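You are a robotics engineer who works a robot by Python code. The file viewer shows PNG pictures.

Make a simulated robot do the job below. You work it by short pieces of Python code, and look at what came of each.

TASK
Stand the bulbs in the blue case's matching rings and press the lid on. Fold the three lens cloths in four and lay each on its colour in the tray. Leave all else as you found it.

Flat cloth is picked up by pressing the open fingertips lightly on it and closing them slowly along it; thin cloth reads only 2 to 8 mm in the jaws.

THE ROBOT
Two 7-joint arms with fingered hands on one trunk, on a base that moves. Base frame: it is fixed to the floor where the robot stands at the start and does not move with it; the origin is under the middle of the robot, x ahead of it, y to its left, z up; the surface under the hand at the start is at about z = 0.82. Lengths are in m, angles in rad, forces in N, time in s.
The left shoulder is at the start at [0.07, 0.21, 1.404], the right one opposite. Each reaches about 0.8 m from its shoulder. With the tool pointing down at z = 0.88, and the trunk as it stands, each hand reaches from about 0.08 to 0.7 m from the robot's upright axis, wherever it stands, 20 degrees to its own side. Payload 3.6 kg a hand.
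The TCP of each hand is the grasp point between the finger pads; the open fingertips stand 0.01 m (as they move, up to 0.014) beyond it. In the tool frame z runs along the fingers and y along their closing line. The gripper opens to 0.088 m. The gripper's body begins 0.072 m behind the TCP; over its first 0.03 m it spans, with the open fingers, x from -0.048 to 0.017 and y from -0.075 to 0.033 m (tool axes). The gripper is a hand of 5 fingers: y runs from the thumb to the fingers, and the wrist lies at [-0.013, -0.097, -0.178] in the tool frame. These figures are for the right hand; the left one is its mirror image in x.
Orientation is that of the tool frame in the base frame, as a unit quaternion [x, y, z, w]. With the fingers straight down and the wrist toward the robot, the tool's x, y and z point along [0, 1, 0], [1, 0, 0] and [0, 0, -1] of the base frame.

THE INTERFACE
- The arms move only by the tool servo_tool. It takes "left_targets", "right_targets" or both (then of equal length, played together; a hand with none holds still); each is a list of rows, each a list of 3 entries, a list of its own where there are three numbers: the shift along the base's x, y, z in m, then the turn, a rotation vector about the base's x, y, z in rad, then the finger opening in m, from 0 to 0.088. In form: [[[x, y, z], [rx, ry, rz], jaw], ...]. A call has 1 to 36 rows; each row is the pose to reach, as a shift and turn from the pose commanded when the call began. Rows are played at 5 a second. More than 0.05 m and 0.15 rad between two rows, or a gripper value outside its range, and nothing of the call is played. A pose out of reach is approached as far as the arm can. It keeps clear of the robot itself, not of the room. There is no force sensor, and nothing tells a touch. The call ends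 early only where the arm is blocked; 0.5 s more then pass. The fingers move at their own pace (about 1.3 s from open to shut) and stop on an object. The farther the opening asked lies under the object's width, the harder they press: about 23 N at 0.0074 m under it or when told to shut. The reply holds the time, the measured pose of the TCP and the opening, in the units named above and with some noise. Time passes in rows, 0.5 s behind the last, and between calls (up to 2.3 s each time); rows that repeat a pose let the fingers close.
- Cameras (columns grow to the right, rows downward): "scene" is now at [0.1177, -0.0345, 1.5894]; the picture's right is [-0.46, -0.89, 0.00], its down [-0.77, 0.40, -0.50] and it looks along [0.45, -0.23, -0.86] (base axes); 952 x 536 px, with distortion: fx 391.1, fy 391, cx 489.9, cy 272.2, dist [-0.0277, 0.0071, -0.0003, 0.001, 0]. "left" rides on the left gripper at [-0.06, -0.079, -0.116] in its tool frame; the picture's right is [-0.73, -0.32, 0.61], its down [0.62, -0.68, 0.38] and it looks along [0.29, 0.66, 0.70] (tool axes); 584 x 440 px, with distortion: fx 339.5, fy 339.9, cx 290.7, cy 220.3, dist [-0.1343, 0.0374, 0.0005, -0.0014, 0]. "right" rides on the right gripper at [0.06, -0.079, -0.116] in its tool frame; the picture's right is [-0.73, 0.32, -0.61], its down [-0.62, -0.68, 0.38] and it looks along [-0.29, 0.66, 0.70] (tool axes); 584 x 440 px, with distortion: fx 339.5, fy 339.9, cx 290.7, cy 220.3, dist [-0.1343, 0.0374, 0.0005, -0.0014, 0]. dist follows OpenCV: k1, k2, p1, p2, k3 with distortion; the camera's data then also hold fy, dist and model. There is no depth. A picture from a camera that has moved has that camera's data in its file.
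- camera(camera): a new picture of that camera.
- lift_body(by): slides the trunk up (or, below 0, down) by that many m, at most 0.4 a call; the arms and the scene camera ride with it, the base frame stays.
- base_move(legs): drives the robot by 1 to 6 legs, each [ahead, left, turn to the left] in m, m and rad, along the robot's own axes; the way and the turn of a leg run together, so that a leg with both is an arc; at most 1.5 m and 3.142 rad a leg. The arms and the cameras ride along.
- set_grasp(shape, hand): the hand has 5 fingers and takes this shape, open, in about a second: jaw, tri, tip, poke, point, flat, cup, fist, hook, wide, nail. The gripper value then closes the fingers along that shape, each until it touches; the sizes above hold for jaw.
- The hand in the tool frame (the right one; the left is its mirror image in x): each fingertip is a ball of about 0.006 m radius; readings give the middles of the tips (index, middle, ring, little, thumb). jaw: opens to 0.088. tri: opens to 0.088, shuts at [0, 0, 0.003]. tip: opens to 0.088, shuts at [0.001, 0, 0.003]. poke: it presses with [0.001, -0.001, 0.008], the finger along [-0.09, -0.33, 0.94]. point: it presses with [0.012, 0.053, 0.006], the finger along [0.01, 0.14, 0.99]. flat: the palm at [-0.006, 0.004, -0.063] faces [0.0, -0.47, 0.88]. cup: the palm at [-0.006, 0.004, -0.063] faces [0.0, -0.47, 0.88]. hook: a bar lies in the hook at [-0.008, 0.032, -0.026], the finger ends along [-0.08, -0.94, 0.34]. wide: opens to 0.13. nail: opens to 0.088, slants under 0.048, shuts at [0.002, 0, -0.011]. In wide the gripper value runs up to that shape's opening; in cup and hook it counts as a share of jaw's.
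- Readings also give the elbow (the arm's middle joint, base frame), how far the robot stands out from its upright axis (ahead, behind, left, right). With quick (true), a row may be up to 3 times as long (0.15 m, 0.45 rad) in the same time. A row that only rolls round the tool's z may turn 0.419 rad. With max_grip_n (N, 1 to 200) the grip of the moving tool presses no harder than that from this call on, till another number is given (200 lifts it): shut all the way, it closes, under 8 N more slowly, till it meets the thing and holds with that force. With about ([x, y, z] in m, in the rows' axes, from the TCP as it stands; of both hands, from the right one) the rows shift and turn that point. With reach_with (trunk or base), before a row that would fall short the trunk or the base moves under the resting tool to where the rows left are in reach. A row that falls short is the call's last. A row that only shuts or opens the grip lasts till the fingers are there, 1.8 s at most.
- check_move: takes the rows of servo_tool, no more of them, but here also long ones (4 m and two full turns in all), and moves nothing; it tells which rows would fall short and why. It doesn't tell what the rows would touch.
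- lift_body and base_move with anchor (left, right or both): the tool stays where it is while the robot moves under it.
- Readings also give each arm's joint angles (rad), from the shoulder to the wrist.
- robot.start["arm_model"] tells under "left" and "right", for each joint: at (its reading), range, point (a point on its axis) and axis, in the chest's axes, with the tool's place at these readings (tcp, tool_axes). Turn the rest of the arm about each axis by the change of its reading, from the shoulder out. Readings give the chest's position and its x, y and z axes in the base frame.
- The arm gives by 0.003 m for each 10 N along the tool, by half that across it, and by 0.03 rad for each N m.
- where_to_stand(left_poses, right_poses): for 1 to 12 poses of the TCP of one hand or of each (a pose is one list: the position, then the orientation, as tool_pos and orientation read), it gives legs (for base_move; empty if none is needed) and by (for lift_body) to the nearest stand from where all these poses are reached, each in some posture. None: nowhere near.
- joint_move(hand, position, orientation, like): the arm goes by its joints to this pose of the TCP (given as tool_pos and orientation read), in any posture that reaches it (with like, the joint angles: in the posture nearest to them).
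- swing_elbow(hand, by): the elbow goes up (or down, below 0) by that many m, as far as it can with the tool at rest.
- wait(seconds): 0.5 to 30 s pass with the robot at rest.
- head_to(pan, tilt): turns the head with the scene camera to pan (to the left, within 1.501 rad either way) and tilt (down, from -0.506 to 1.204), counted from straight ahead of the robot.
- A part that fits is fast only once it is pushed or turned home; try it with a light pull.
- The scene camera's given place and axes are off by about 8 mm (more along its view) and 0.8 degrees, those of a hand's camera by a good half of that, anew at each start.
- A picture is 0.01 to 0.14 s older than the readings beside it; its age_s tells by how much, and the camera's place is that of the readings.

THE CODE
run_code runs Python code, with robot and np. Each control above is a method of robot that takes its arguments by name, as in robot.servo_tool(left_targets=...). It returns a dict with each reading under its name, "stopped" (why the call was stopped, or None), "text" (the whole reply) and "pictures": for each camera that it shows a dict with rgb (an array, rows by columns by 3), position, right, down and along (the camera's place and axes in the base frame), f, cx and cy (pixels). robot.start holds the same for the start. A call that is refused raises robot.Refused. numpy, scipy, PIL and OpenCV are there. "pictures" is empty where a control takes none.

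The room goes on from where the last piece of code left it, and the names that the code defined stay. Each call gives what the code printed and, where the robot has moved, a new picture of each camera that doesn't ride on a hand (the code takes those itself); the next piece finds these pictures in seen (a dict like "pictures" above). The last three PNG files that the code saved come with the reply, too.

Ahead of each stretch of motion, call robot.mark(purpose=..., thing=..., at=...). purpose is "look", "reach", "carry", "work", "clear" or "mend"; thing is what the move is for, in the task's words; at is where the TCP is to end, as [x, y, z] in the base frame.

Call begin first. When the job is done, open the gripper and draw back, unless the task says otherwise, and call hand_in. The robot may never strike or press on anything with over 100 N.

Request:
begin()

```text
The code runs in /workdir/runs/start0.
t: 0.0
left_tool_pos: [0.5748, 0.0337, 1.0599]
left_orientation: [0.707, 0.707, -0.001, 0.0]
left_grip_width: 0.0873
left_shape: jaw
left_fingertips: [[-0.0044, 0.0492, 0.0025], [0.0083, 0.0494, 0.003], [0.0237, 0.0501, 0.0003], [0.0354, 0.0483, -0.0161], [-0.0002, -0.0498, 0.0009]]
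left_joint angles: [0.724, 0.248, -0.915, 1.559, 0.215, -1.41, 0.887]
left_elbow: [0.2836, 0.2655, 1.1877]
right_tool_pos: [0.4371, -0.2944, 1.022]
right_orientation: [0.707, 0.707, 0.0, -0.001]
right_grip_width: 0.0879
right_shape: jaw
right_fingertips: [[0.005, 0.0483, 0.0021], [-0.0091, 0.0499, 0.003], [-0.0226, 0.0503, 0.0001], [-0.0359, 0.0478, -0.016], [0.0003, -0.0496, 0.0009]]
right_joint angles: [-0.155, 0.614, -0.045, 2.094, 0.403, -1.21, 0.349]
right_elbow: [0.061, -0.3886, 1.1511]
trunk travel left (down, up): [-0.94, 0.0]
robot x, y, heading: [-0.0003, 0.0021, 0.001]
stands out: [0.639, 0.267, 0.336, 0.46]
chest position: [0.0039, -0.0012, 1.4044]
chest axes: [[1.0, 0.0, -0.0022], [0.0, 1.0, 0.0009], [0.0022, -0.0009, 1.0]]
head pan, tilt: [-0.476, 1.042]
at 0 s; pictures: scene
```

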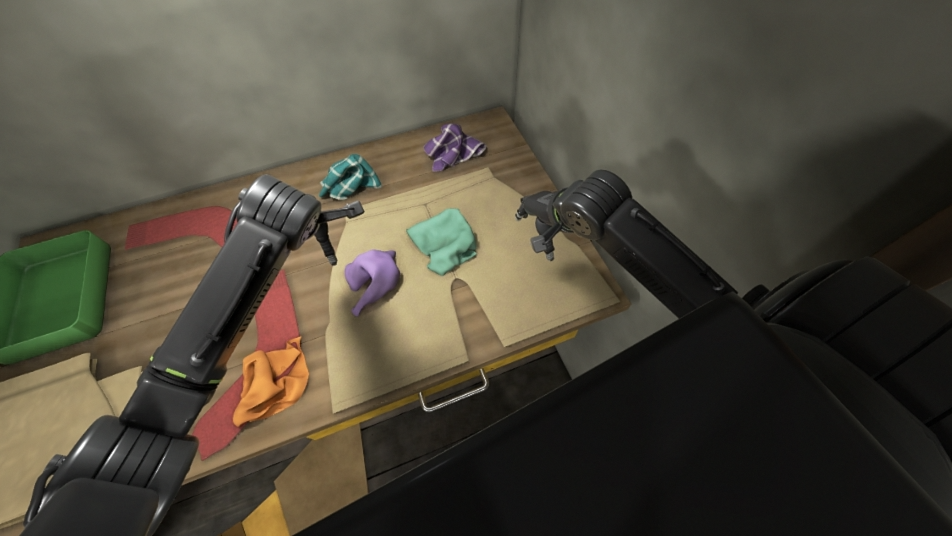

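```python
from PIL import Image
import cv2, json
print(robot.start.keys())
print({k:v for k,v in robot.start['pictures']['scene'].items() if k!='rgb'})
print(json.dumps(robot.start['arm_model'],default=str))
def sv(p,name,scale=1):
    im=Image.fromarray(p['rgb'] if isinstance(p,dict) else p)
    if scale!=1: im=im.resize((int(im.width*scale),int(im.height*scale)),Image.LANCZOS)
    im.save(name)
P={}
P['s0']=robot.start['pictures']['scene']
robot.mark(purpose='look',thing='blue case, bulbs, tray and lens cloths',at=[0.5748,0.0337,1.0599])
r=robot.head_to(pan=0.6,tilt=0.85)
print(r['text'])
print(r['pictures'].keys())
```

```text
dict_keys(['stopped', 'text', 't', 'left_tool_pos', 'left_orientation', 'left_grip_width', 'left_shape', 'left_fingertips', 'left_joint angles', 'left_elbow', 'right_tool_pos', 'right_orientation', 'right_grip_width', 'right_shape', 'right_fingertips', 'right_joint angles', 'right_elbow', 'trunk travel left (down, up)', 'robot x, y, heading', 'stands out', 'chest position', 'chest axes', 'head pan, tilt', 'pictures', 'arm_model'])
{'position': array([ 0.1177, -0.0345,  1.5894]), 'right': array([-4.581e-01, -8.889e-01,  3.000e-04]), 'down': array([-0.7688,  0.396 , -0.5021]), 'along': array([ 0.4462, -0.2302, -0.8648]), 'f': 391.1, 'cx': 489.9, 'cy': 272.2, 'fy': 391.0, 'dist': array([-0.0277,  0.0071, -0.0003,  0.001 ,  0.    ]), 'model': 'radial', 'age_s': 0.029}
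{"left": {"at": [0.72396, 0.24853, -0.91508, 1.55858, 0.21485, -1.41092, 0.88698], "range": [[-1.15192, 2.96706], [-0.40143, 2.56563], [-2.56563, 2.56563], [0.03491, 2.51327], [-2.86234, 2.86234], [-1.41372, 1.41372], [-3.00197, 3.00197]], "point": [[0.0669, 0.1436, 0.0002], [0.0669, 0.2115, 0.0001], [0.1261, 0.2341, -0.0666], [0.2814, 0.2644, -0.2147], [0.3552, 0.2005, -0.2125], [0.4726, 0.0491, -0.1628], [0.5059, 0.049, -0.2066]], "axis": [[0.0, -1.0, 0.0009], [0.7477, 0.0006, 0.664], [-0.6436, -0.2454, 0.7249], [-0.493, -0.5916, -0.638], [-0.5932, 0.765, -0.251], [-0.6174, -0.6323, -0.468], [-0.6045, 0.0006, 0.7966]], "slides": [false, false, false, false, false, false, false], "tcp": [0.5701, 0.0363, -0.3403], "tool_axes": [[-0.0001, 1.0, -0.0009], [1.0, 0.0001, 0.0034], [0.0034, -0.0009, -1.0]]}, "right": {"at": [-0.15516, 0.61401, -0.04573, 2.09492, 0.40352, -1.20986, 0.34994], "range": [[-1.15192, 2.96706], [-0.40143, 2.56563], [-2.56563, 2.56563], [0.03491, 2.51327], [-2.86234, 2.86234], [-1.41372, 1.41372], [-3.00197, 3.00197]], "point": [[0.0669, -0.1412, 0.0004], [0.0669, -0.2091, 0.0005], [0.0554, -0.2622, -0.0738], [0.0573, -0.385, -0.2524], [0.1536, -0.3691, -0.252], [0.3346, -0.3055, -0.2026], [0.3678, -0.3056, -0.2464]], "axis": [[0.0, -1.0, 0.0009], [-0.9883, 0.0001, 0.1523], [-0.1245, -0.5769, -0.8073], [0.1328, -0.816, 0.5626], [0.9136, 0.3209, 0.2498], [0.273, -0.9393, 0.208], [0.6046, -0.0007, -0.7966]], "slides": [false, false, false, false, false, false, false], "tcp": [0.432, -0.2931, -0.3801], "tool_axes": [[0.0, 1.0, -0.0008], [1.0, 0.0, 0.0034], [0.0034, -0.0008, -1.0]]}}
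t: 1.7
left_tool_pos: [0.5752, 0.0333, 1.0601]
left_orientation: [0.707, 0.707, 0.0, -0.001]
left_grip_width: 0.0873
left_shape: jaw
left_fingertips: [[-0.0044, 0.0492, 0.0025], [0.0083, 0.0494, 0.003], [0.0237, 0.0501, 0.0003], [0.0354, 0.0483, -0.0161], [-0.0002, -0.0498, 0.0009]]
left_joint angles: [0.726, 0.246, -0.915, 1.557, 0.215, -1.412, 0.887]
left_elbow: [0.2836, 0.2655, 1.1877]
right_tool_pos: [0.4374, -0.2948, 1.0221]
right_orientation: [0.707, 0.707, 0.0, -0.001]
right_grip_width: 0.0879
right_shape: jaw
right_fingertips: [[0.005, 0.0483, 0.0021], [-0.0091, 0.0499, 0.003], [-0.0226, 0.0503, 0.0001], [-0.0359, 0.0478, -0.016], [0.0003, -0.0496, 0.0009]]
right_joint angles: [-0.154, 0.614, -0.045, 2.094, 0.407, -1.211, 0.349]
right_elbow: [0.061, -0.3886, 1.1511]
trunk travel left (down, up): [-0.94, 0.0]
robot x, y, heading: [-0.0003, 0.0021, 0.001]
stands out: [0.639, 0.267, 0.335, 0.46]
chest position: [0.0039, -0.0012, 1.4044]
chest axes: [[1.0, 0.0, -0.0022], [0.0, 1.0, 0.0008], [0.0022, -0.0008, 1.0]]
head pan, tilt: [0.6, 0.852]
dict_keys([])
at 2 s; pictures: scene
```

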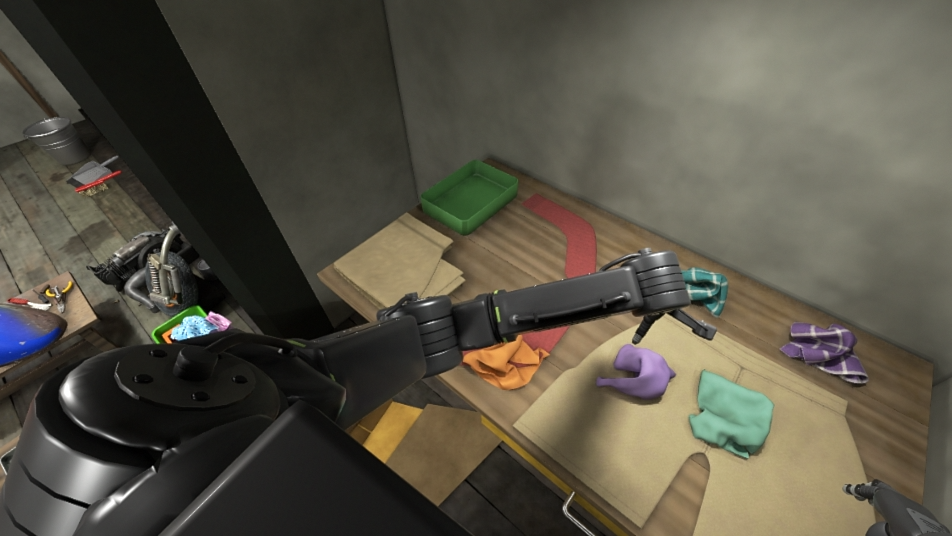

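```python
P['s1']=seen['scene']
r=robot.head_to(pan=1.5,tilt=0.45)
```

```text
at 3 s; pictures: scene
```

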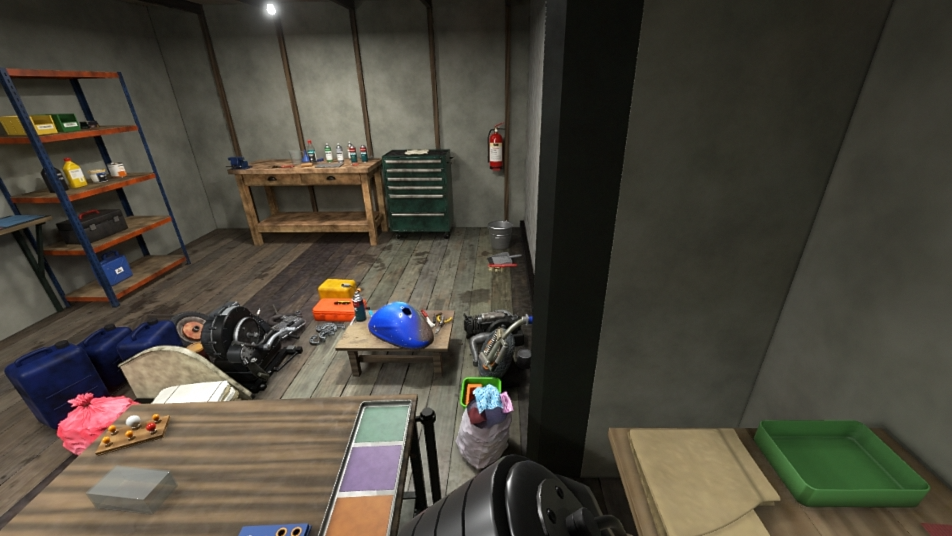

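```python
P['s2']=seen['scene']
r=robot.head_to(pan=1.5,tilt=0.9)
P['s3']=robot.camera(camera='scene')['pictures']['scene']
print({k:v for k,v in P['s3'].items() if k!='rgb'})
print({k:v for k,v in P['s2'].items() if k!='rgb'})
sv(P['s2']['rgb'][330:536,0:480],'a.png',3)
```

```text
{'position': array([0.0594, 0.0804, 1.6005]), 'right': array([ 0.9973, -0.073 , -0.0022]), 'down': array([-0.0586, -0.7817, -0.6209]), 'along': array([ 0.0436,  0.6194, -0.7839]), 'f': 391.1, 'cx': 489.9, 'cy': 272.2, 'fy': 391.0, 'dist': array([-0.0277,  0.0071, -0.0003,  0.001 ,  0.    ]), 'model': 'radial', 'age_s': 0.037}
{'position': array([0.061 , 0.0997, 1.6425]), 'right': array([ 0.9973, -0.0731, -0.0023]), 'down': array([-0.0338, -0.4335, -0.9005]), 'along': array([ 0.0648,  0.8982, -0.4348]), 'f': 391.1, 'cx': 489.9, 'cy': 272.2, 'fy': 391.0, 'dist': array([-0.0277,  0.0071, -0.0003,  0.001 ,  0.    ]), 'model': 'radial', 'age_s': 0.041}
at 5 s; pictures: scene, a.png
```

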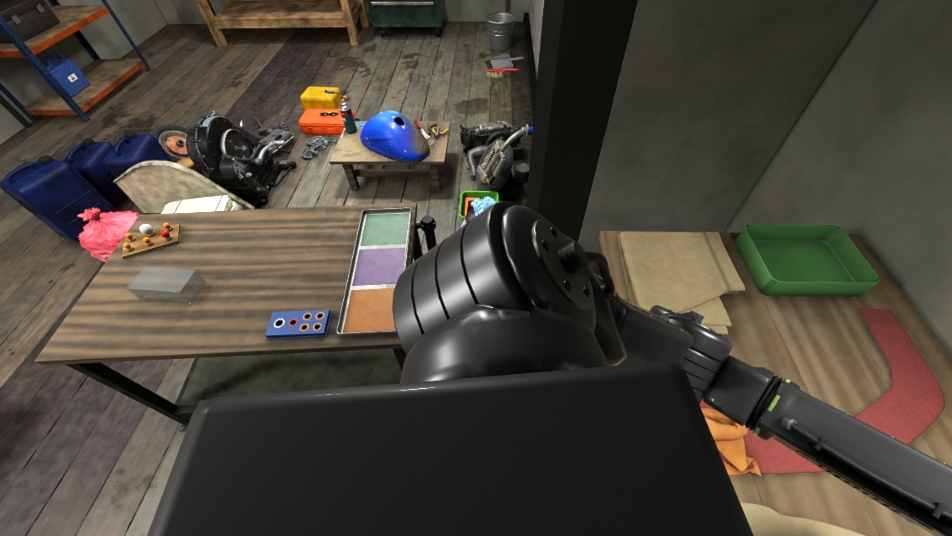

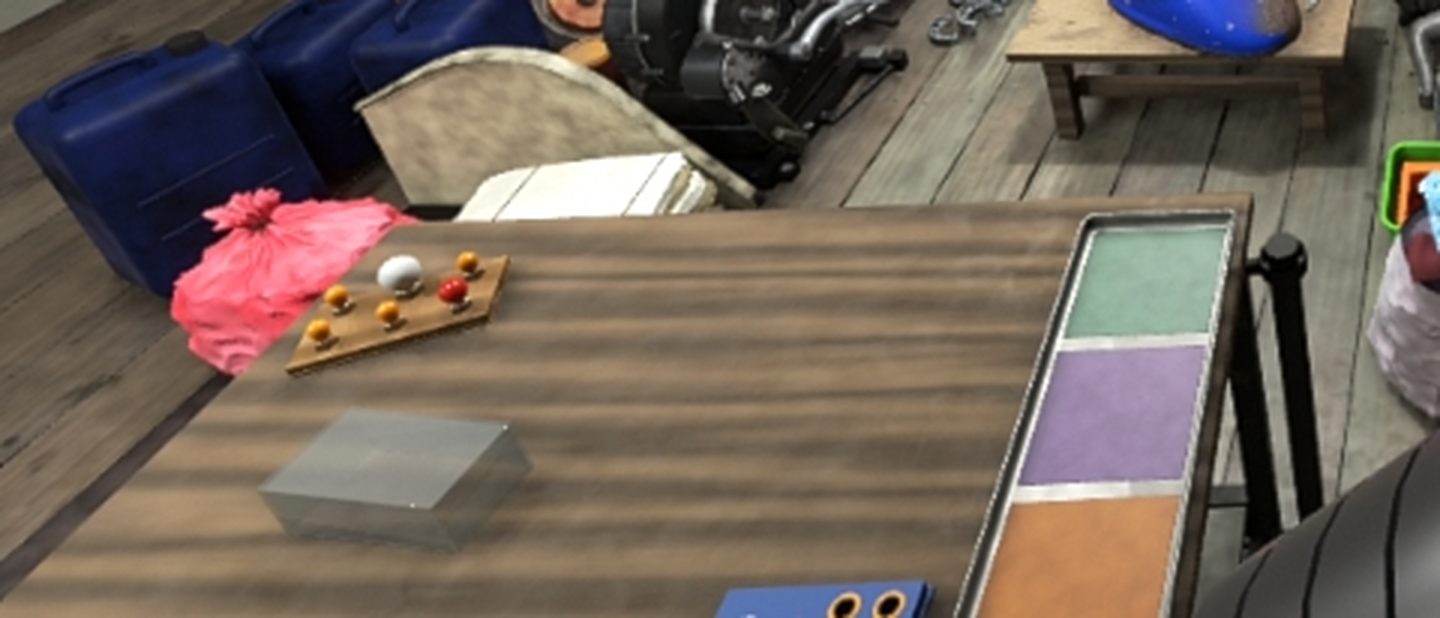

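```python
def ray(p,u,v):
    K=np.array([[p['f'],0,p['cx']],[0,p.get('fy',p['f']),p['cy']],[0,0,1.]])
    n=cv2.undistortPointsIter(np.array([[[u,v]]],float),K,np.array(p['dist'],float),None,None,(3,50,1e-9))[0,0]
    d=n[0]*np.array(p['right'])+n[1]*np.array(p['down'])+np.array(p['along'])
    return np.array(p['position'],float),d/np.linalg.norm(d)
def onz(p,u,v,z):
    o,d=ray(p,u,v); return o+d*(z-o[2])/d[2]
def proj(p,X):
    X=np.atleast_2d(np.array(X,float))-np.array(p['position'])
    R=np.array([p['right'],p['down'],p['along']])
    c=X@R.T
    K=np.array([[p['f'],0,p['cx']],[0,p.get('fy',p['f']),p['cy']],[0,0,1.]])
    uv=cv2.projectPoints(c.reshape(-1,1,3),np.zeros(3),np.zeros(3),K,np.array(p['dist'],float))[0].reshape(-1,2)
    return uv
def tri(obs):
    A=np.zeros((3,3));b=np.zeros(3)
    for p,u,v in obs:
        o,d=ray(p,u,v);M=np.eye(3)-np.outer(d,d);A+=M;b+=M@o
    X=np.linalg.solve(A,b)
    return X,[np.round(proj(p,X)[0]-[u,v],1) for p,u,v in obs]
def ortho(p,z,x0,x1,y0,y1,res=0.001,grid=0.05,name=None):
    # picture: right = +x, up = +y
    xs=np.arange(x0,x1,res);ys=np.arange(y1,y0,-res)
    X,Y=np.meshgrid(xs,ys)
    uv=proj(p,np.stack([X.ravel(),Y.ravel(),np.full(X.size,z)],1)).astype(np.float32)
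    im=cv2.remap(p['rgb'],uv[:,0].reshape(X.shape),uv[:,1].reshape(X.shape),cv2.INTER_CUBIC)
    raw=im.copy()
    if grid:
        ov=im.copy()
        for g in np.arange(np.ceil(x0/grid)*grid,x1,grid):
            c=int(round((g-x0)/res));cv2.line(ov,(c,0),(c,im.shape[0]),(255,255,255),1)
        for g in np.arange(np.ceil(y0/grid)*grid,y1,grid):
            c=int(round((y1-g)/res));cv2.line(ov,(0,c),(im.shape[1],c),(255,255,255),1)
        im=cv2.addWeighted(ov,0.25,im,0.75,0)
        for g in np.arange(np.ceil(x0/grid)*grid,x1,grid):
            c=int(round((g-x0)/res));cv2.putText(im,'%.2f'%g,(c+2,12),0,0.4,(255,255,0),1)
        for g in np.arange(np.ceil(y0/grid)*grid,y1,grid):
            c=int(round((y1-g)/res));cv2.putText(im,'%.2f'%g,(2,c-2),0,0.4,(255,255,0),1)
    if name: Image.fromarray(im).save(name)
    return raw
def crop(p,u0,v0,u1,v1,s,name,step=None):
    rgb=p['rgb'] if isinstance(p,dict) else p
    im=np.array(Image.fromarray(rgb[v0:v1,u0:u1]).resize(((u1-u0)*s,(v1-v0)*s),Image.BICUBIC))
    step=step or (10 if s>=5 else 20 if s>=3 else 50)
    for u in range((u0//step+1)*step,u1,step):
        c=int((u-u0+0.5)*s);cv2.line(im,(c,0),(c,6),(255,255,0),1);cv2.putText(im,str(u),(c-12,18),0,0.4,(255,255,0),1)
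    for v in range((v0//step+1)*step,v1,step):
        c=int((v-v0+0.5)*s);cv2.line(im,(0,c),(6,c),(255,255,0),1);cv2.putText(im,str(v),(8,c+4),0,0.4,(255,255,0),1)
    Image.fromarray(im).save(name)
np.set_printoptions(precision=4,suppress=True)
print(tri([(P['s2'],133,422),(P['s3'],146,230)]))
print(tri([(P['s2'],417,395),(P['s3'],416,207)]))
ortho(P['s3'],0.82,-1.2,1.0,0.0,1.3,0.002,0.1,'a.png')
ortho(P['s0'],0.82,0.1,1.0,-0.7,0.9,0.0015,0.1,'b.png')
ortho(P['s1'],0.82,0.1,1.0,-0.7,1.0,0.0015,0.1,'c.png')
```

```text
(array([-0.9371,  0.9955,  0.7556]), [array([-2.1,  0.7]), array([ 1.8, -0.7])])
(array([-0.192 ,  1.5372,  0.3071]), [array([-1.4,  0.6]), array([ 1.4, -0.5])])
at 5 s; pictures: a.png, b.png, c.png
```

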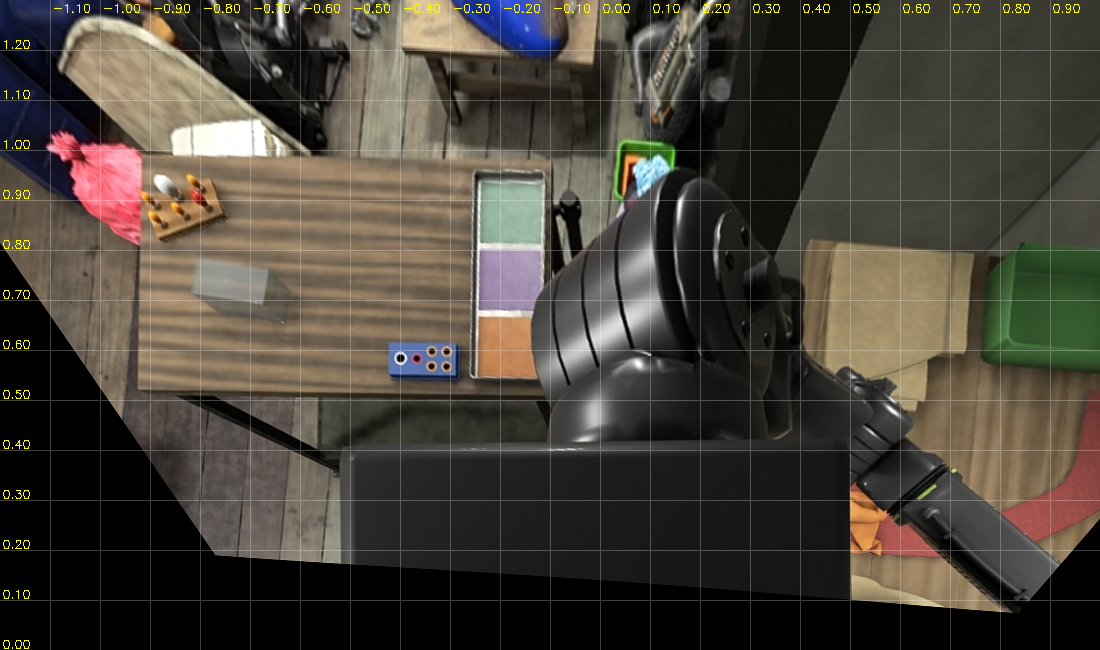

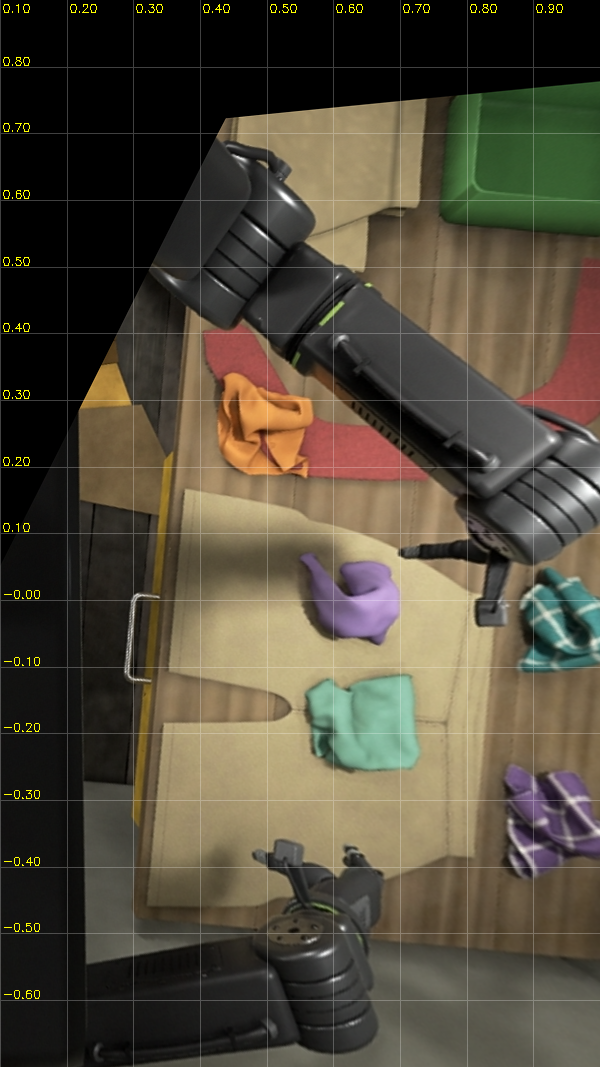

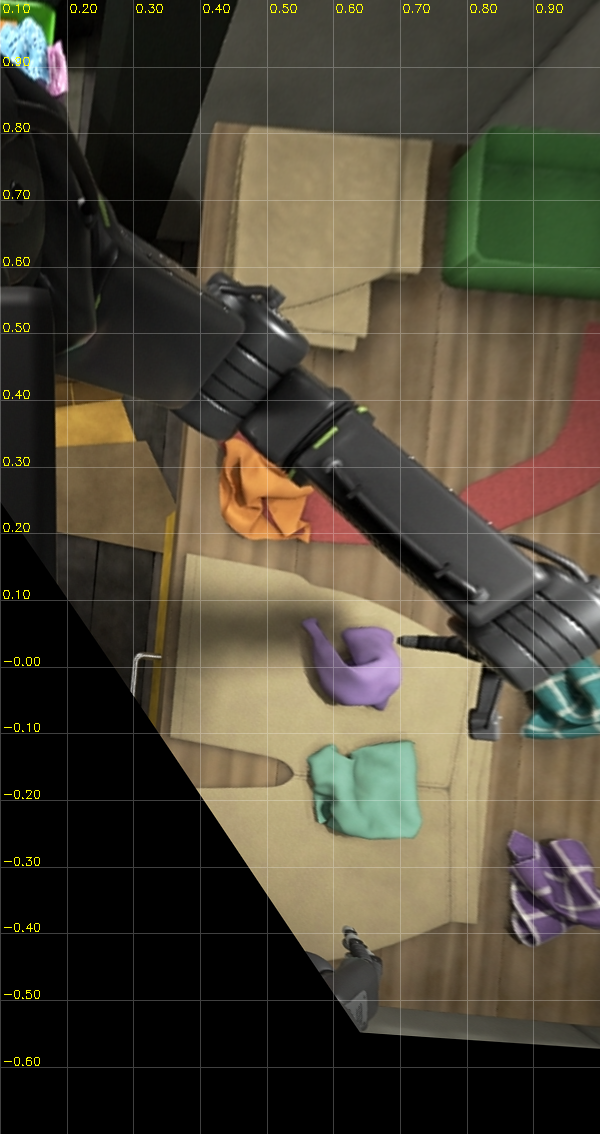

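```python
crop(P['s1'],440,280,800,480,4,'a.png')
crop(P['s3'],100,200,420,350,4,'b.png')
robot.mark(purpose='look',thing='free floor on the way to the blue case',at=[0.5748,0.0337,1.0599])
r=robot.head_to(pan=-1.5,tilt=0.75)
```

```text
at 8 s; pictures: scene, a.png, b.png
```

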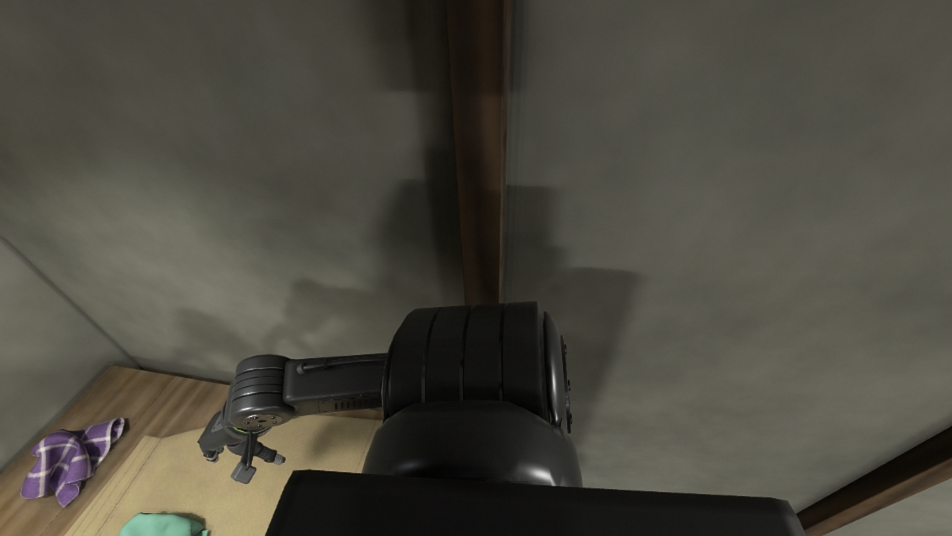

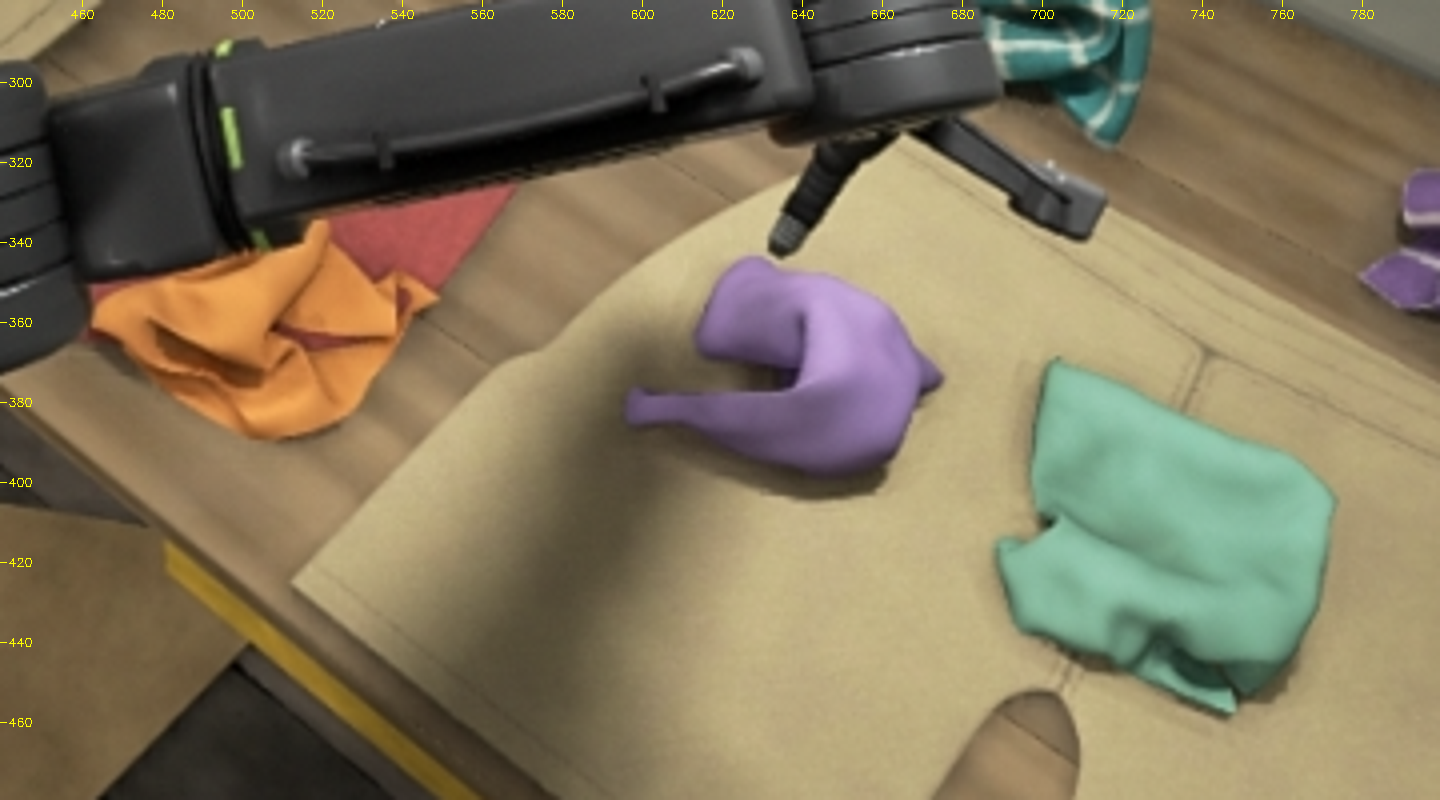

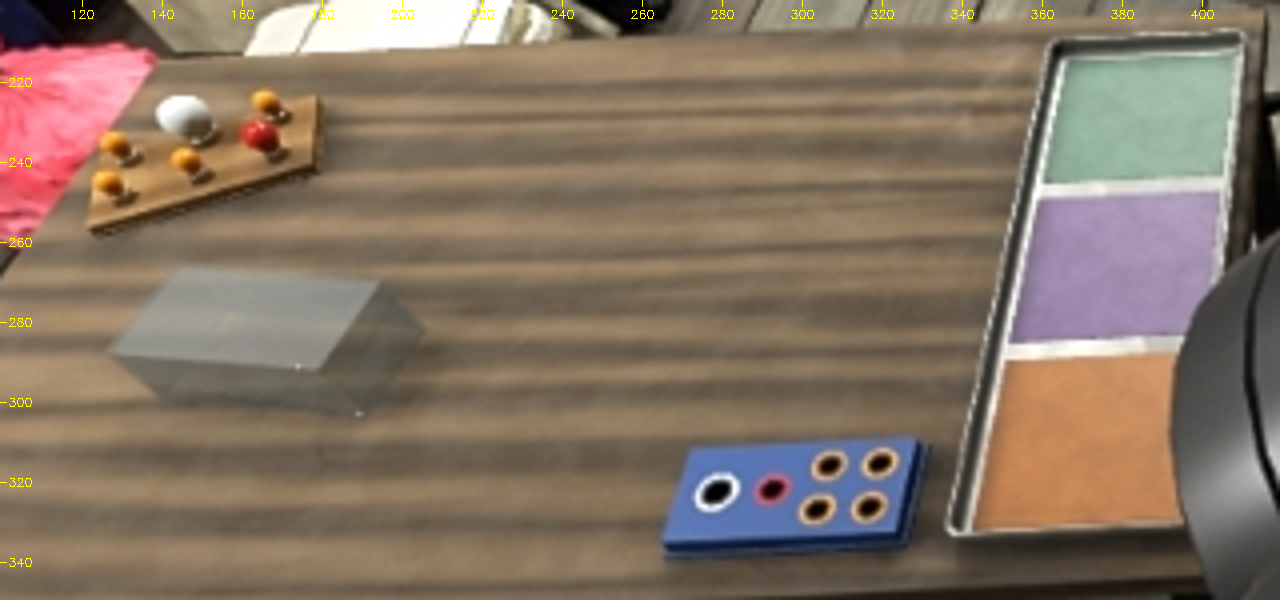

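```python
P['s4']=seen['scene']
def show(r,keys=('t','stopped','left_tool_pos','left_orientation','left_grip_width','right_tool_pos','right_orientation','right_grip_width','robot x, y, heading','trunk travel left (down, up)')):
    print({k:(np.round(r[k],4).tolist() if k in r and r[k] is not None and not isinstance(r[k],str) else r.get(k)) for k in keys})
robot.mark(purpose='reach',thing='bulbs on the cart',at=[0.16,0.45,1.06])
robot.head_to(pan=1.2,tilt=0.85)
r=robot.base_move(legs=[[-0.2,0.1,0.8]])
show(r);print(r['stands out'])
```

```text
{'t': 13.4, 'stopped': None, 'left_tool_pos': [0.1604, 0.449, 1.0621], 'left_orientation': [0.378, 0.926, -0.001, -0.002], 'left_grip_width': 0.0873, 'right_tool_pos': [0.2999, 0.1189, 1.022], 'right_orientation': [0.379, 0.925, -0.001, -0.002], 'right_grip_width': 0.0879, 'robot x, y, heading': [-0.2184, 0.0123, 0.797], 'trunk travel left (down, up)': [-0.94, 0.0]}
[0.638, 0.267, 0.336, 0.46]
at 13 s; pictures: scene
```

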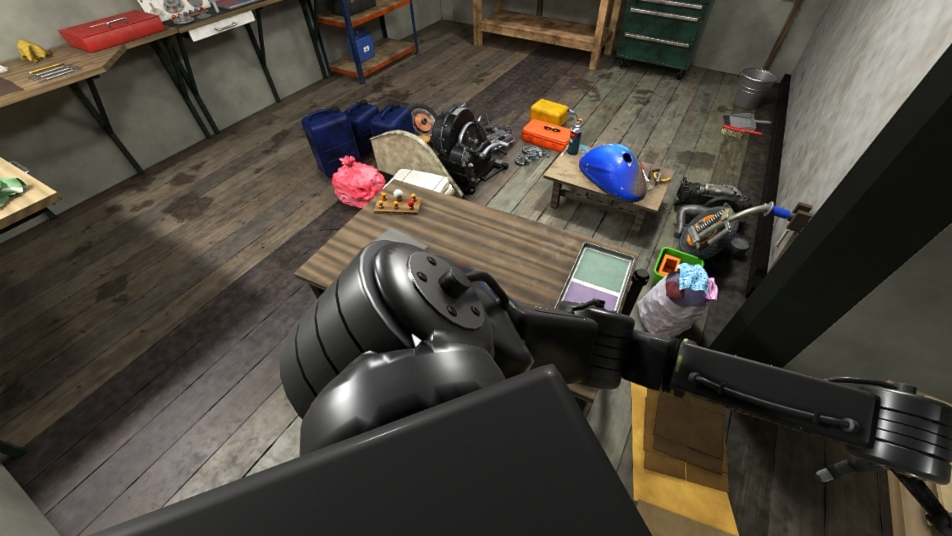

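```python
P['s5']=seen['scene']
crop(P['s5'],280,160,460,300,7,'a.png')
crop(P['s5'],530,220,670,330,7,'b.png')
crop(P['s3'],20,190,220,380,6,'c.png')
```

```text
at 13 s; pictures: a.png, b.png, c.png
```

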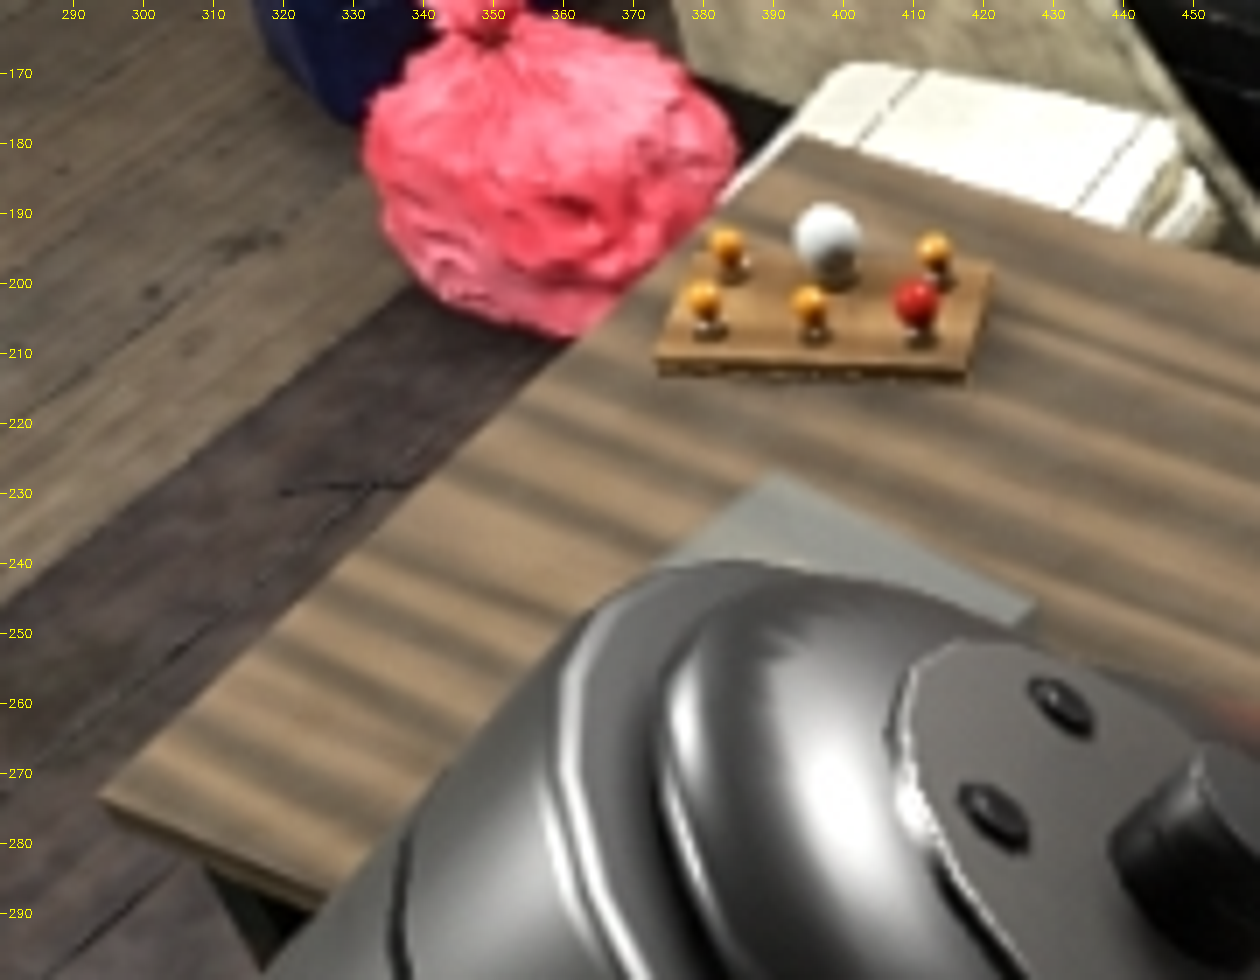

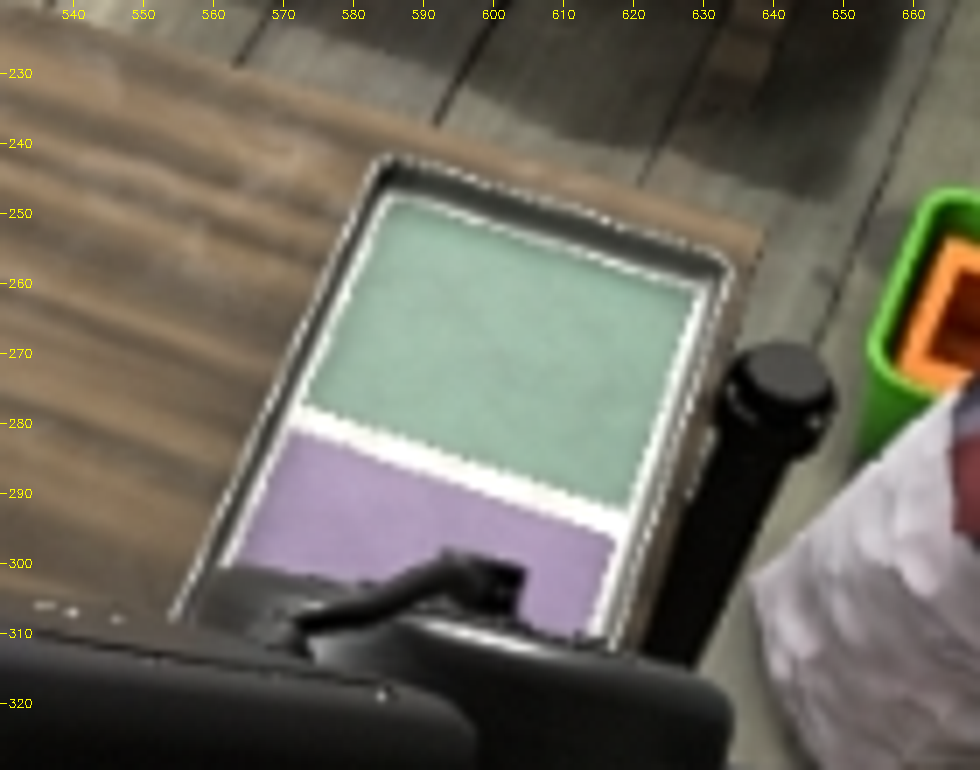

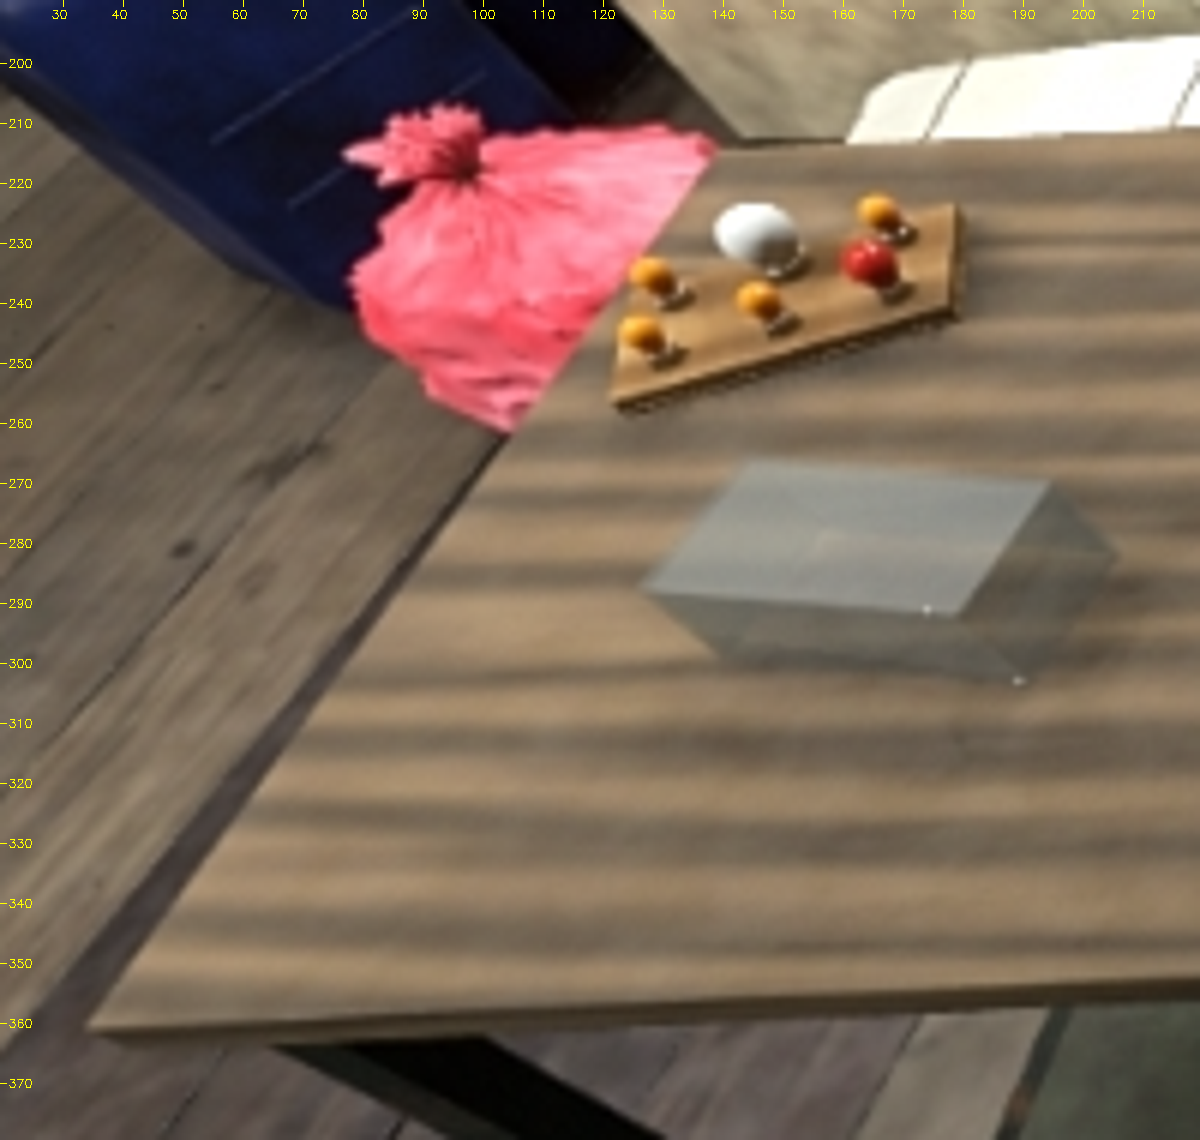

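```python
print(tri([(P['s5'],293.5,273),(P['s3'],34,360.5)]))
print(tri([(P['s5'],393.5,179),(P['s3'],139,214.5)]))
print(tri([(P['s5'],638.5,253),(P['s3'],416,203)]))
print('white',tri([(P['s5'],397.6,193.3),(P['s3'],145.3,228.6)]))
print('red',tri([(P['s5'],410.2,202.7),(P['s3'],164.3,233)]))
print('lid',tri([(P['s5'],390.5,226.8),(P['s3'],144,266)]))
print('green',tri([(P['s5'],586,248.5),(P['s3'],366,214)]))
```

```text
(array([-1.162 ,  0.6312,  0.6324]), [array([-0.3,  0.4]), array([ 0.3, -0.6])])
(array([-1.1444,  1.2042,  0.6394]), [array([-0.1,  0.3]), array([ 0. , -0.3])])
(array([-0.1348,  1.1945,  0.6317]), [array([-0.3,  0.7]), array([ 0. , -0.7])])
white (array([-1.0378,  1.0849,  0.6803]), [array([-0.3,  0.6]), array([ 0.1, -0.7])])
red (array([-0.9682,  1.0633,  0.6743]), [array([-0.2,  0.4]), array([ 0.1, -0.5])])
lid (array([-0.9365,  0.8942,  0.7034]), [array([-0.3,  0.6]), array([ 0.1, -0.7])])
green (array([-0.3045,  1.1234,  0.6521]), [array([ 0., -0.]), array([0., 0.])])
at 13 s; pictures: none, as the robot has not moved
```

```python
from scipy.spatial.transform import Rotation as Rot
ortho(P['s3'],0.635,-1.3,0.1,0.5,1.35,0.00125,0.1,'a.png')
def Rdown(yaw):
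    # fingers straight down, tool y (thumb->fingers) along yaw
    y=np.array([np.cos(yaw),np.sin(yaw),0]);z=np.array([0,0,-1.]);x=np.cross(y,z)
    return np.stack([x,y,z],1)
def Q(R): return Rot.from_matrix(R).as_quat().tolist()
for yaw in (1.2,1.57,1.9):
  print(robot.where_to_stand(left_poses=[[-1.04,1.09,0.68]+Q(Rdown(yaw)),[-0.45,0.70,0.68]+Q(Rdown(yaw))])['text'])
```

```text
legs: [[-0.225, 0.675, 0.0]]
by: -0.5
legs: [[-0.225, 0.675, 0.0], [0.0, 0.0, -0.262]]
by: -0.5
legs: [[-0.15, 0.6, 0.0]]
by: -0.5
at 13 s; pictures: scene, a.png
```

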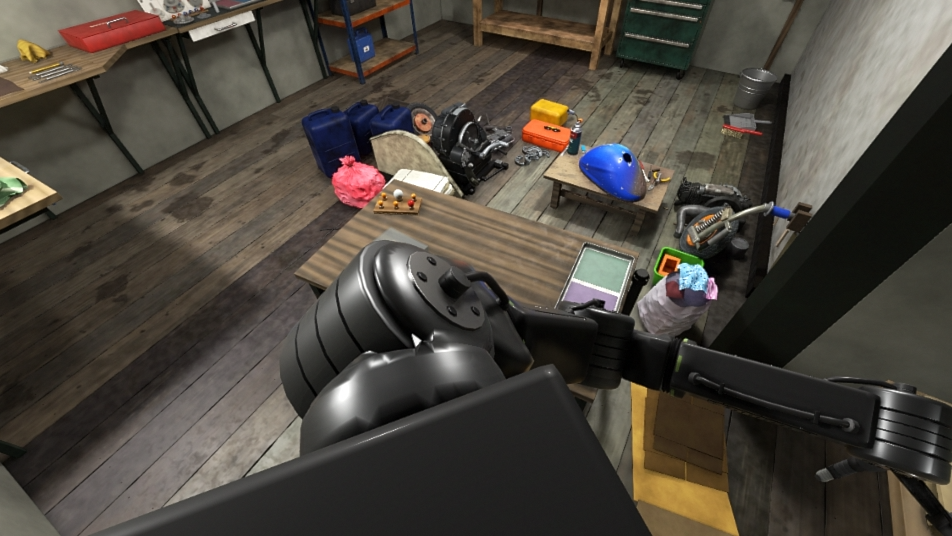

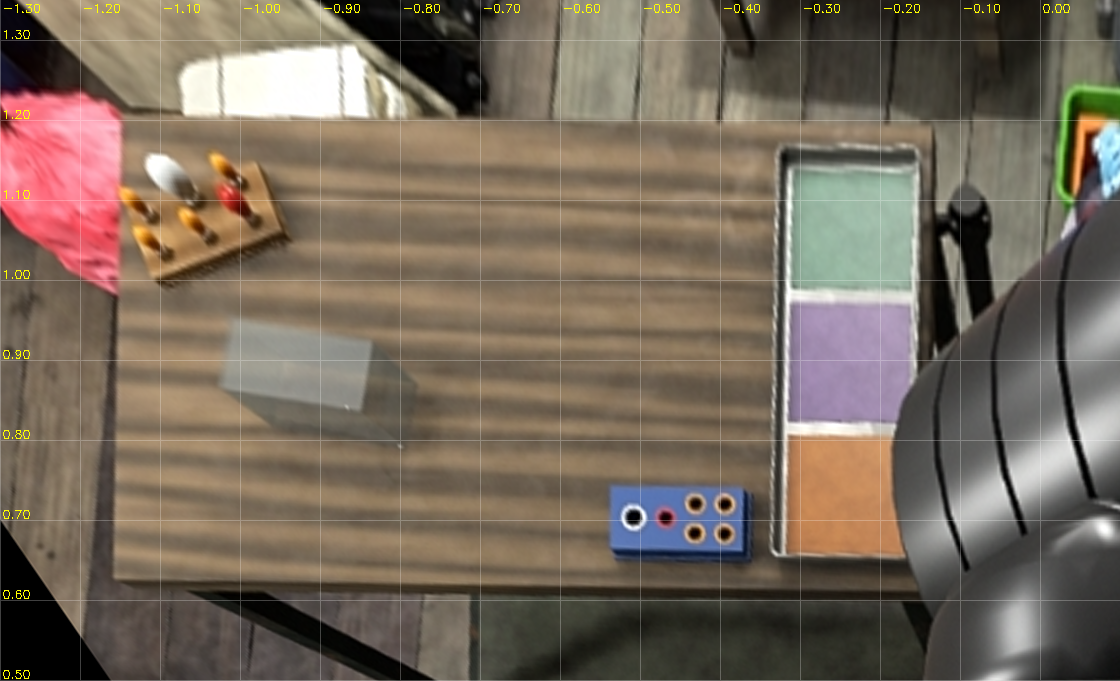

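```python
from scipy.optimize import least_squares
AM=robot.start['arm_model']
def fk(hand,q,full=False):
    m=AM[hand];R=np.eye(3);t=np.zeros(3);pts=[]
    for i in range(7):
        p=np.array(m['point'][i]);a=np.array(m['axis'][i]);a=a/np.linalg.norm(a)
        pts.append(R@p+t)
        Ri=Rot.from_rotvec(a*(q[i]-m['at'][i])).as_matrix()
        t=R@(p-Ri@p)+t;R=R@Ri
    T=R@np.array(m['tcp'])+t;Rt=R@np.array(m['tool_axes']).T
    return (T,Rt,pts) if full else (T,Rt)
def Rz(a): return Rot.from_rotvec([0,0,a]).as_matrix()
def ik(hand,pos,R,stand,q0=None,w=0.002):
    # stand = x,y,heading,chest z
    Rb=Rz(stand[2]);c=np.array([stand[0],stand[1],stand[3]])+Rb@np.array([0.004,0,0])
    p=Rb.T@(np.array(pos)-c);Rl=Rb.T@R
    rg=np.array(AM[hand]['range']);mid=rg.mean(1);hw=(rg[:,1]-rg[:,0])/2
    q0=np.clip(np.array(q0 if q0 is not None else AM[hand]['at']),rg[:,0]+1e-3,rg[:,1]-1e-3)
    def f(q):
        T,Rt=fk(hand,q)
        return np.r_[T-p,0.2*Rot.from_matrix(Rt@Rl.T).as_rotvec(),w*((q-mid)/hw)**3]
    s=least_squares(f,q0,bounds=(rg[:,0],rg[:,1]))
    e=np.linalg.norm(s.fun[:6]);T,Rt,pts=fk(hand,s.x,True)
    return s.x,e,Rb@pts[3]+c
def Rtool(yaw,pitch=0,roll=0):
    # pitch>0: fingers lean forward (toward tool y); roll: about tool y
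    return Rdown(yaw)@Rot.from_rotvec([-pitch,0,0]).as_matrix()@Rot.from_rotvec([0,roll,0]).as_matrix()
print(Rtool(0,0.3)[:,2])
for st in [(-0.86,0.28,0.9,1.05),(-0.86,0.28,0.9,1.0),(-0.84,0.28,1.1,1.05),(-0.86,0.30,0.8,1.05)]:
  print(st)
  for pit in (0,0.3):
    for pos,yaw in [([-1.0,1.12,0.68],1.6),([-1.1,1.07,0.68],1.8),([-0.40,0.70,0.68],0.2),([-0.40,0.70,0.68],0.6)]:
        q,e,el=ik('left',pos,Rtool(yaw,pit),st)
        print('  ',pit,pos,yaw,np.round(q,2),round(e,4),np.round(el,2))
```

```text
[ 0.2955  0.     -0.9553]
(-0.86, 0.28, 0.9, 1.05)
   0 [-1.0, 1.12, 0.68] 1.6 [ 0.93  0.93 -0.96  0.59  1.03 -0.7   0.44] 0.0 [-1.05  0.75  0.94]
   0 [-1.1, 1.07, 0.68] 1.8 [ 0.65  1.27 -0.99  1.01  0.99 -0.69  0.9 ] 0.0 [-1.15  0.71  0.97]
   0 [-0.4, 0.7, 0.68] 0.2 [ 1.12 -0.02 -1.43  0.86  0.97 -0.76  0.27] 0.0 [-0.78  0.66  0.92]
   0 [-0.4, 0.7, 0.68] 0.6 [ 1.15 -0.06 -1.52  0.91  0.68 -0.91  0.92] 0.0 [-0.77  0.66  0.93]
   0.3 [-1.0, 1.12, 0.68] 1.6 [ 0.54  0.98 -0.6   0.96  0.38 -0.56  0.96] 0.0 [-1.1   0.71  0.91]
   0.3 [-1.1, 1.07, 0.68] 1.8 [ 0.09  1.18 -0.34  1.23  0.28 -0.67  1.33] 0.0 [-1.18  0.67  0.93]
   0.3 [-0.4, 0.7, 0.68] 0.2 [ 0.94  0.13 -1.3   1.11  0.55 -0.54  0.48] 0.0 [-0.83  0.67  0.88]
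   0.3 [-0.4, 0.7, 0.68] 0.6 [ 0.93  0.04 -1.36  1.15  0.09 -0.87  1.13] 0.0 [-0.81  0.65  0.87]
(-0.86, 0.28, 0.9, 1.0)
   0 [-1.0, 1.12, 0.68] 1.6 [ 1.04  1.06 -1.15  0.79  1.09 -0.78  0.56] 0.0 [-1.08  0.75  0.92]
   0 [-1.1, 1.07, 0.68] 1.8 [ 0.78  1.37 -1.07  1.13  1.04 -0.78  0.91] 0.0 [-1.17  0.71  0.95]
   0 [-0.4, 0.7, 0.68] 0.2 [ 1.24  0.04 -1.49  1.    1.04 -0.83  0.36] 0.0 [-0.79  0.68  0.9 ]
   0 [-0.4, 0.7, 0.68] 0.6 [ 1.3  -0.01 -1.63  1.04  0.82 -0.97  0.99] 0.0 [-0.77  0.68  0.92]
   0.3 [-1.0, 1.12, 0.68] 1.6 [ 0.66  1.14 -0.81  1.11  0.5  -0.64  1.05] 0.0 [-1.13  0.72  0.9 ]
   0.3 [-1.1, 1.07, 0.68] 1.8 [ 0.22  1.4  -0.61  1.36  0.41 -0.7   1.47] 0.0 [-1.19  0.68  0.94]
   0.3 [-0.4, 0.7, 0.68] 0.2 [ 1.03  0.18 -1.32  1.25  0.6  -0.65  0.54] 0.0 [-0.84  0.69  0.85]
   0.3 [-0.4, 0.7, 0.68] 0.6 [ 1.07  0.1  -1.44  1.28  0.23 -0.97  1.18] 0.0 [-0.81  0.68  0.86]
(-0.84, 0.28, 1.1, 1.05)
   0 [-1.0, 1.12, 0.68] 1.6 [ 1.1   0.5  -0.4   0.2   0.53 -0.65  0.11] 0.0115 [-1.    0.73  0.95]
   0 [-1.1, 1.07, 0.68] 1.8 [ 0.94  0.96 -1.1   0.78  0.95 -0.74  0.7 ] 0.0 [-1.13  0.7   0.94]
   0 [-0.4, 0.7, 0.68] 0.2 [ 1.13 -0.33 -1.45  0.54  1.13 -0.71 -0.01] 0.0001 [-0.77  0.61  0.93]
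   0 [-0.4, 0.7, 0.68] 0.6 [ 1.11 -0.34 -1.5   0.64  0.72 -0.83  0.71] 0.0001 [-0.77  0.6   0.93]
   0.3 [-1.0, 1.12, 0.68] 1.6 [ 0.83  0.69 -0.69  0.69  0.4  -0.5   0.69] 0.0 [-1.07  0.7   0.9 ]
   0.3 [-1.1, 1.07, 0.68] 1.8 [ 0.56  0.97 -0.66  1.07  0.28 -0.67  1.11] 0.0 [-1.16  0.66  0.9 ]
   0.3 [-0.4, 0.7, 0.68] 0.2 [ 0.99 -0.11 -1.41  0.92  0.74 -0.46  0.28] 0.0 [-0.83  0.64  0.89]
   0.3 [-0.4, 0.7, 0.68] 0.6 [ 0.96 -0.17 -1.44  0.98  0.14 -0.76  1.06] 0.0 [-0.81  0.62  0.88]
(-0.86, 0.3, 0.8, 1.05)
   0 [-1.0, 1.12, 0.68] 1.6 [ 0.7   1.21 -0.96  0.93  1.05 -0.67  0.71] 0.0 [-1.09  0.76  0.96]
   0 [-1.1, 1.07, 0.68] 1.8 [ 0.26  1.49 -0.84  1.19  1.02 -0.57  1.14] 0.0 [-1.16  0.73  1.01]
   0 [-0.4, 0.7, 0.68] 0.2 [ 1.11  0.16 -1.45  1.11  0.85 -0.81  0.49] 0.0 [-0.78  0.71  0.92]
   0 [-0.4, 0.7, 0.68] 0.6 [ 1.18  0.1  -1.61  1.13  0.66 -0.98  1.12] 0.0 [-0.77  0.7   0.93]
   0.3 [-1.0, 1.12, 0.68] 1.6 [ 0.17  1.15 -0.38  1.17  0.34 -0.59  1.18] 0.0 [-1.13  0.73  0.92]
   0.3 [-1.1, 1.07, 0.68] 1.8 [-0.08  0.61  0.67  1.38  0.15 -0.82  0.46] 0.0 [-1.1   0.63  0.81]
   0.3 [-0.4, 0.7, 0.68] 0.2 [ 0.87  0.26 -1.24  1.3   0.4  -0.64  0.62] 0.0 [-0.83  0.71  0.86]
   0.3 [-0.4, 0.7, 0.68] 0.6 [ 0.85  0.16 -1.27  1.32  0.01 -0.98  1.14] 0.0 [-0.81  0.68  0.85]
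at 13 s; pictures: none, as the robot has not moved
```

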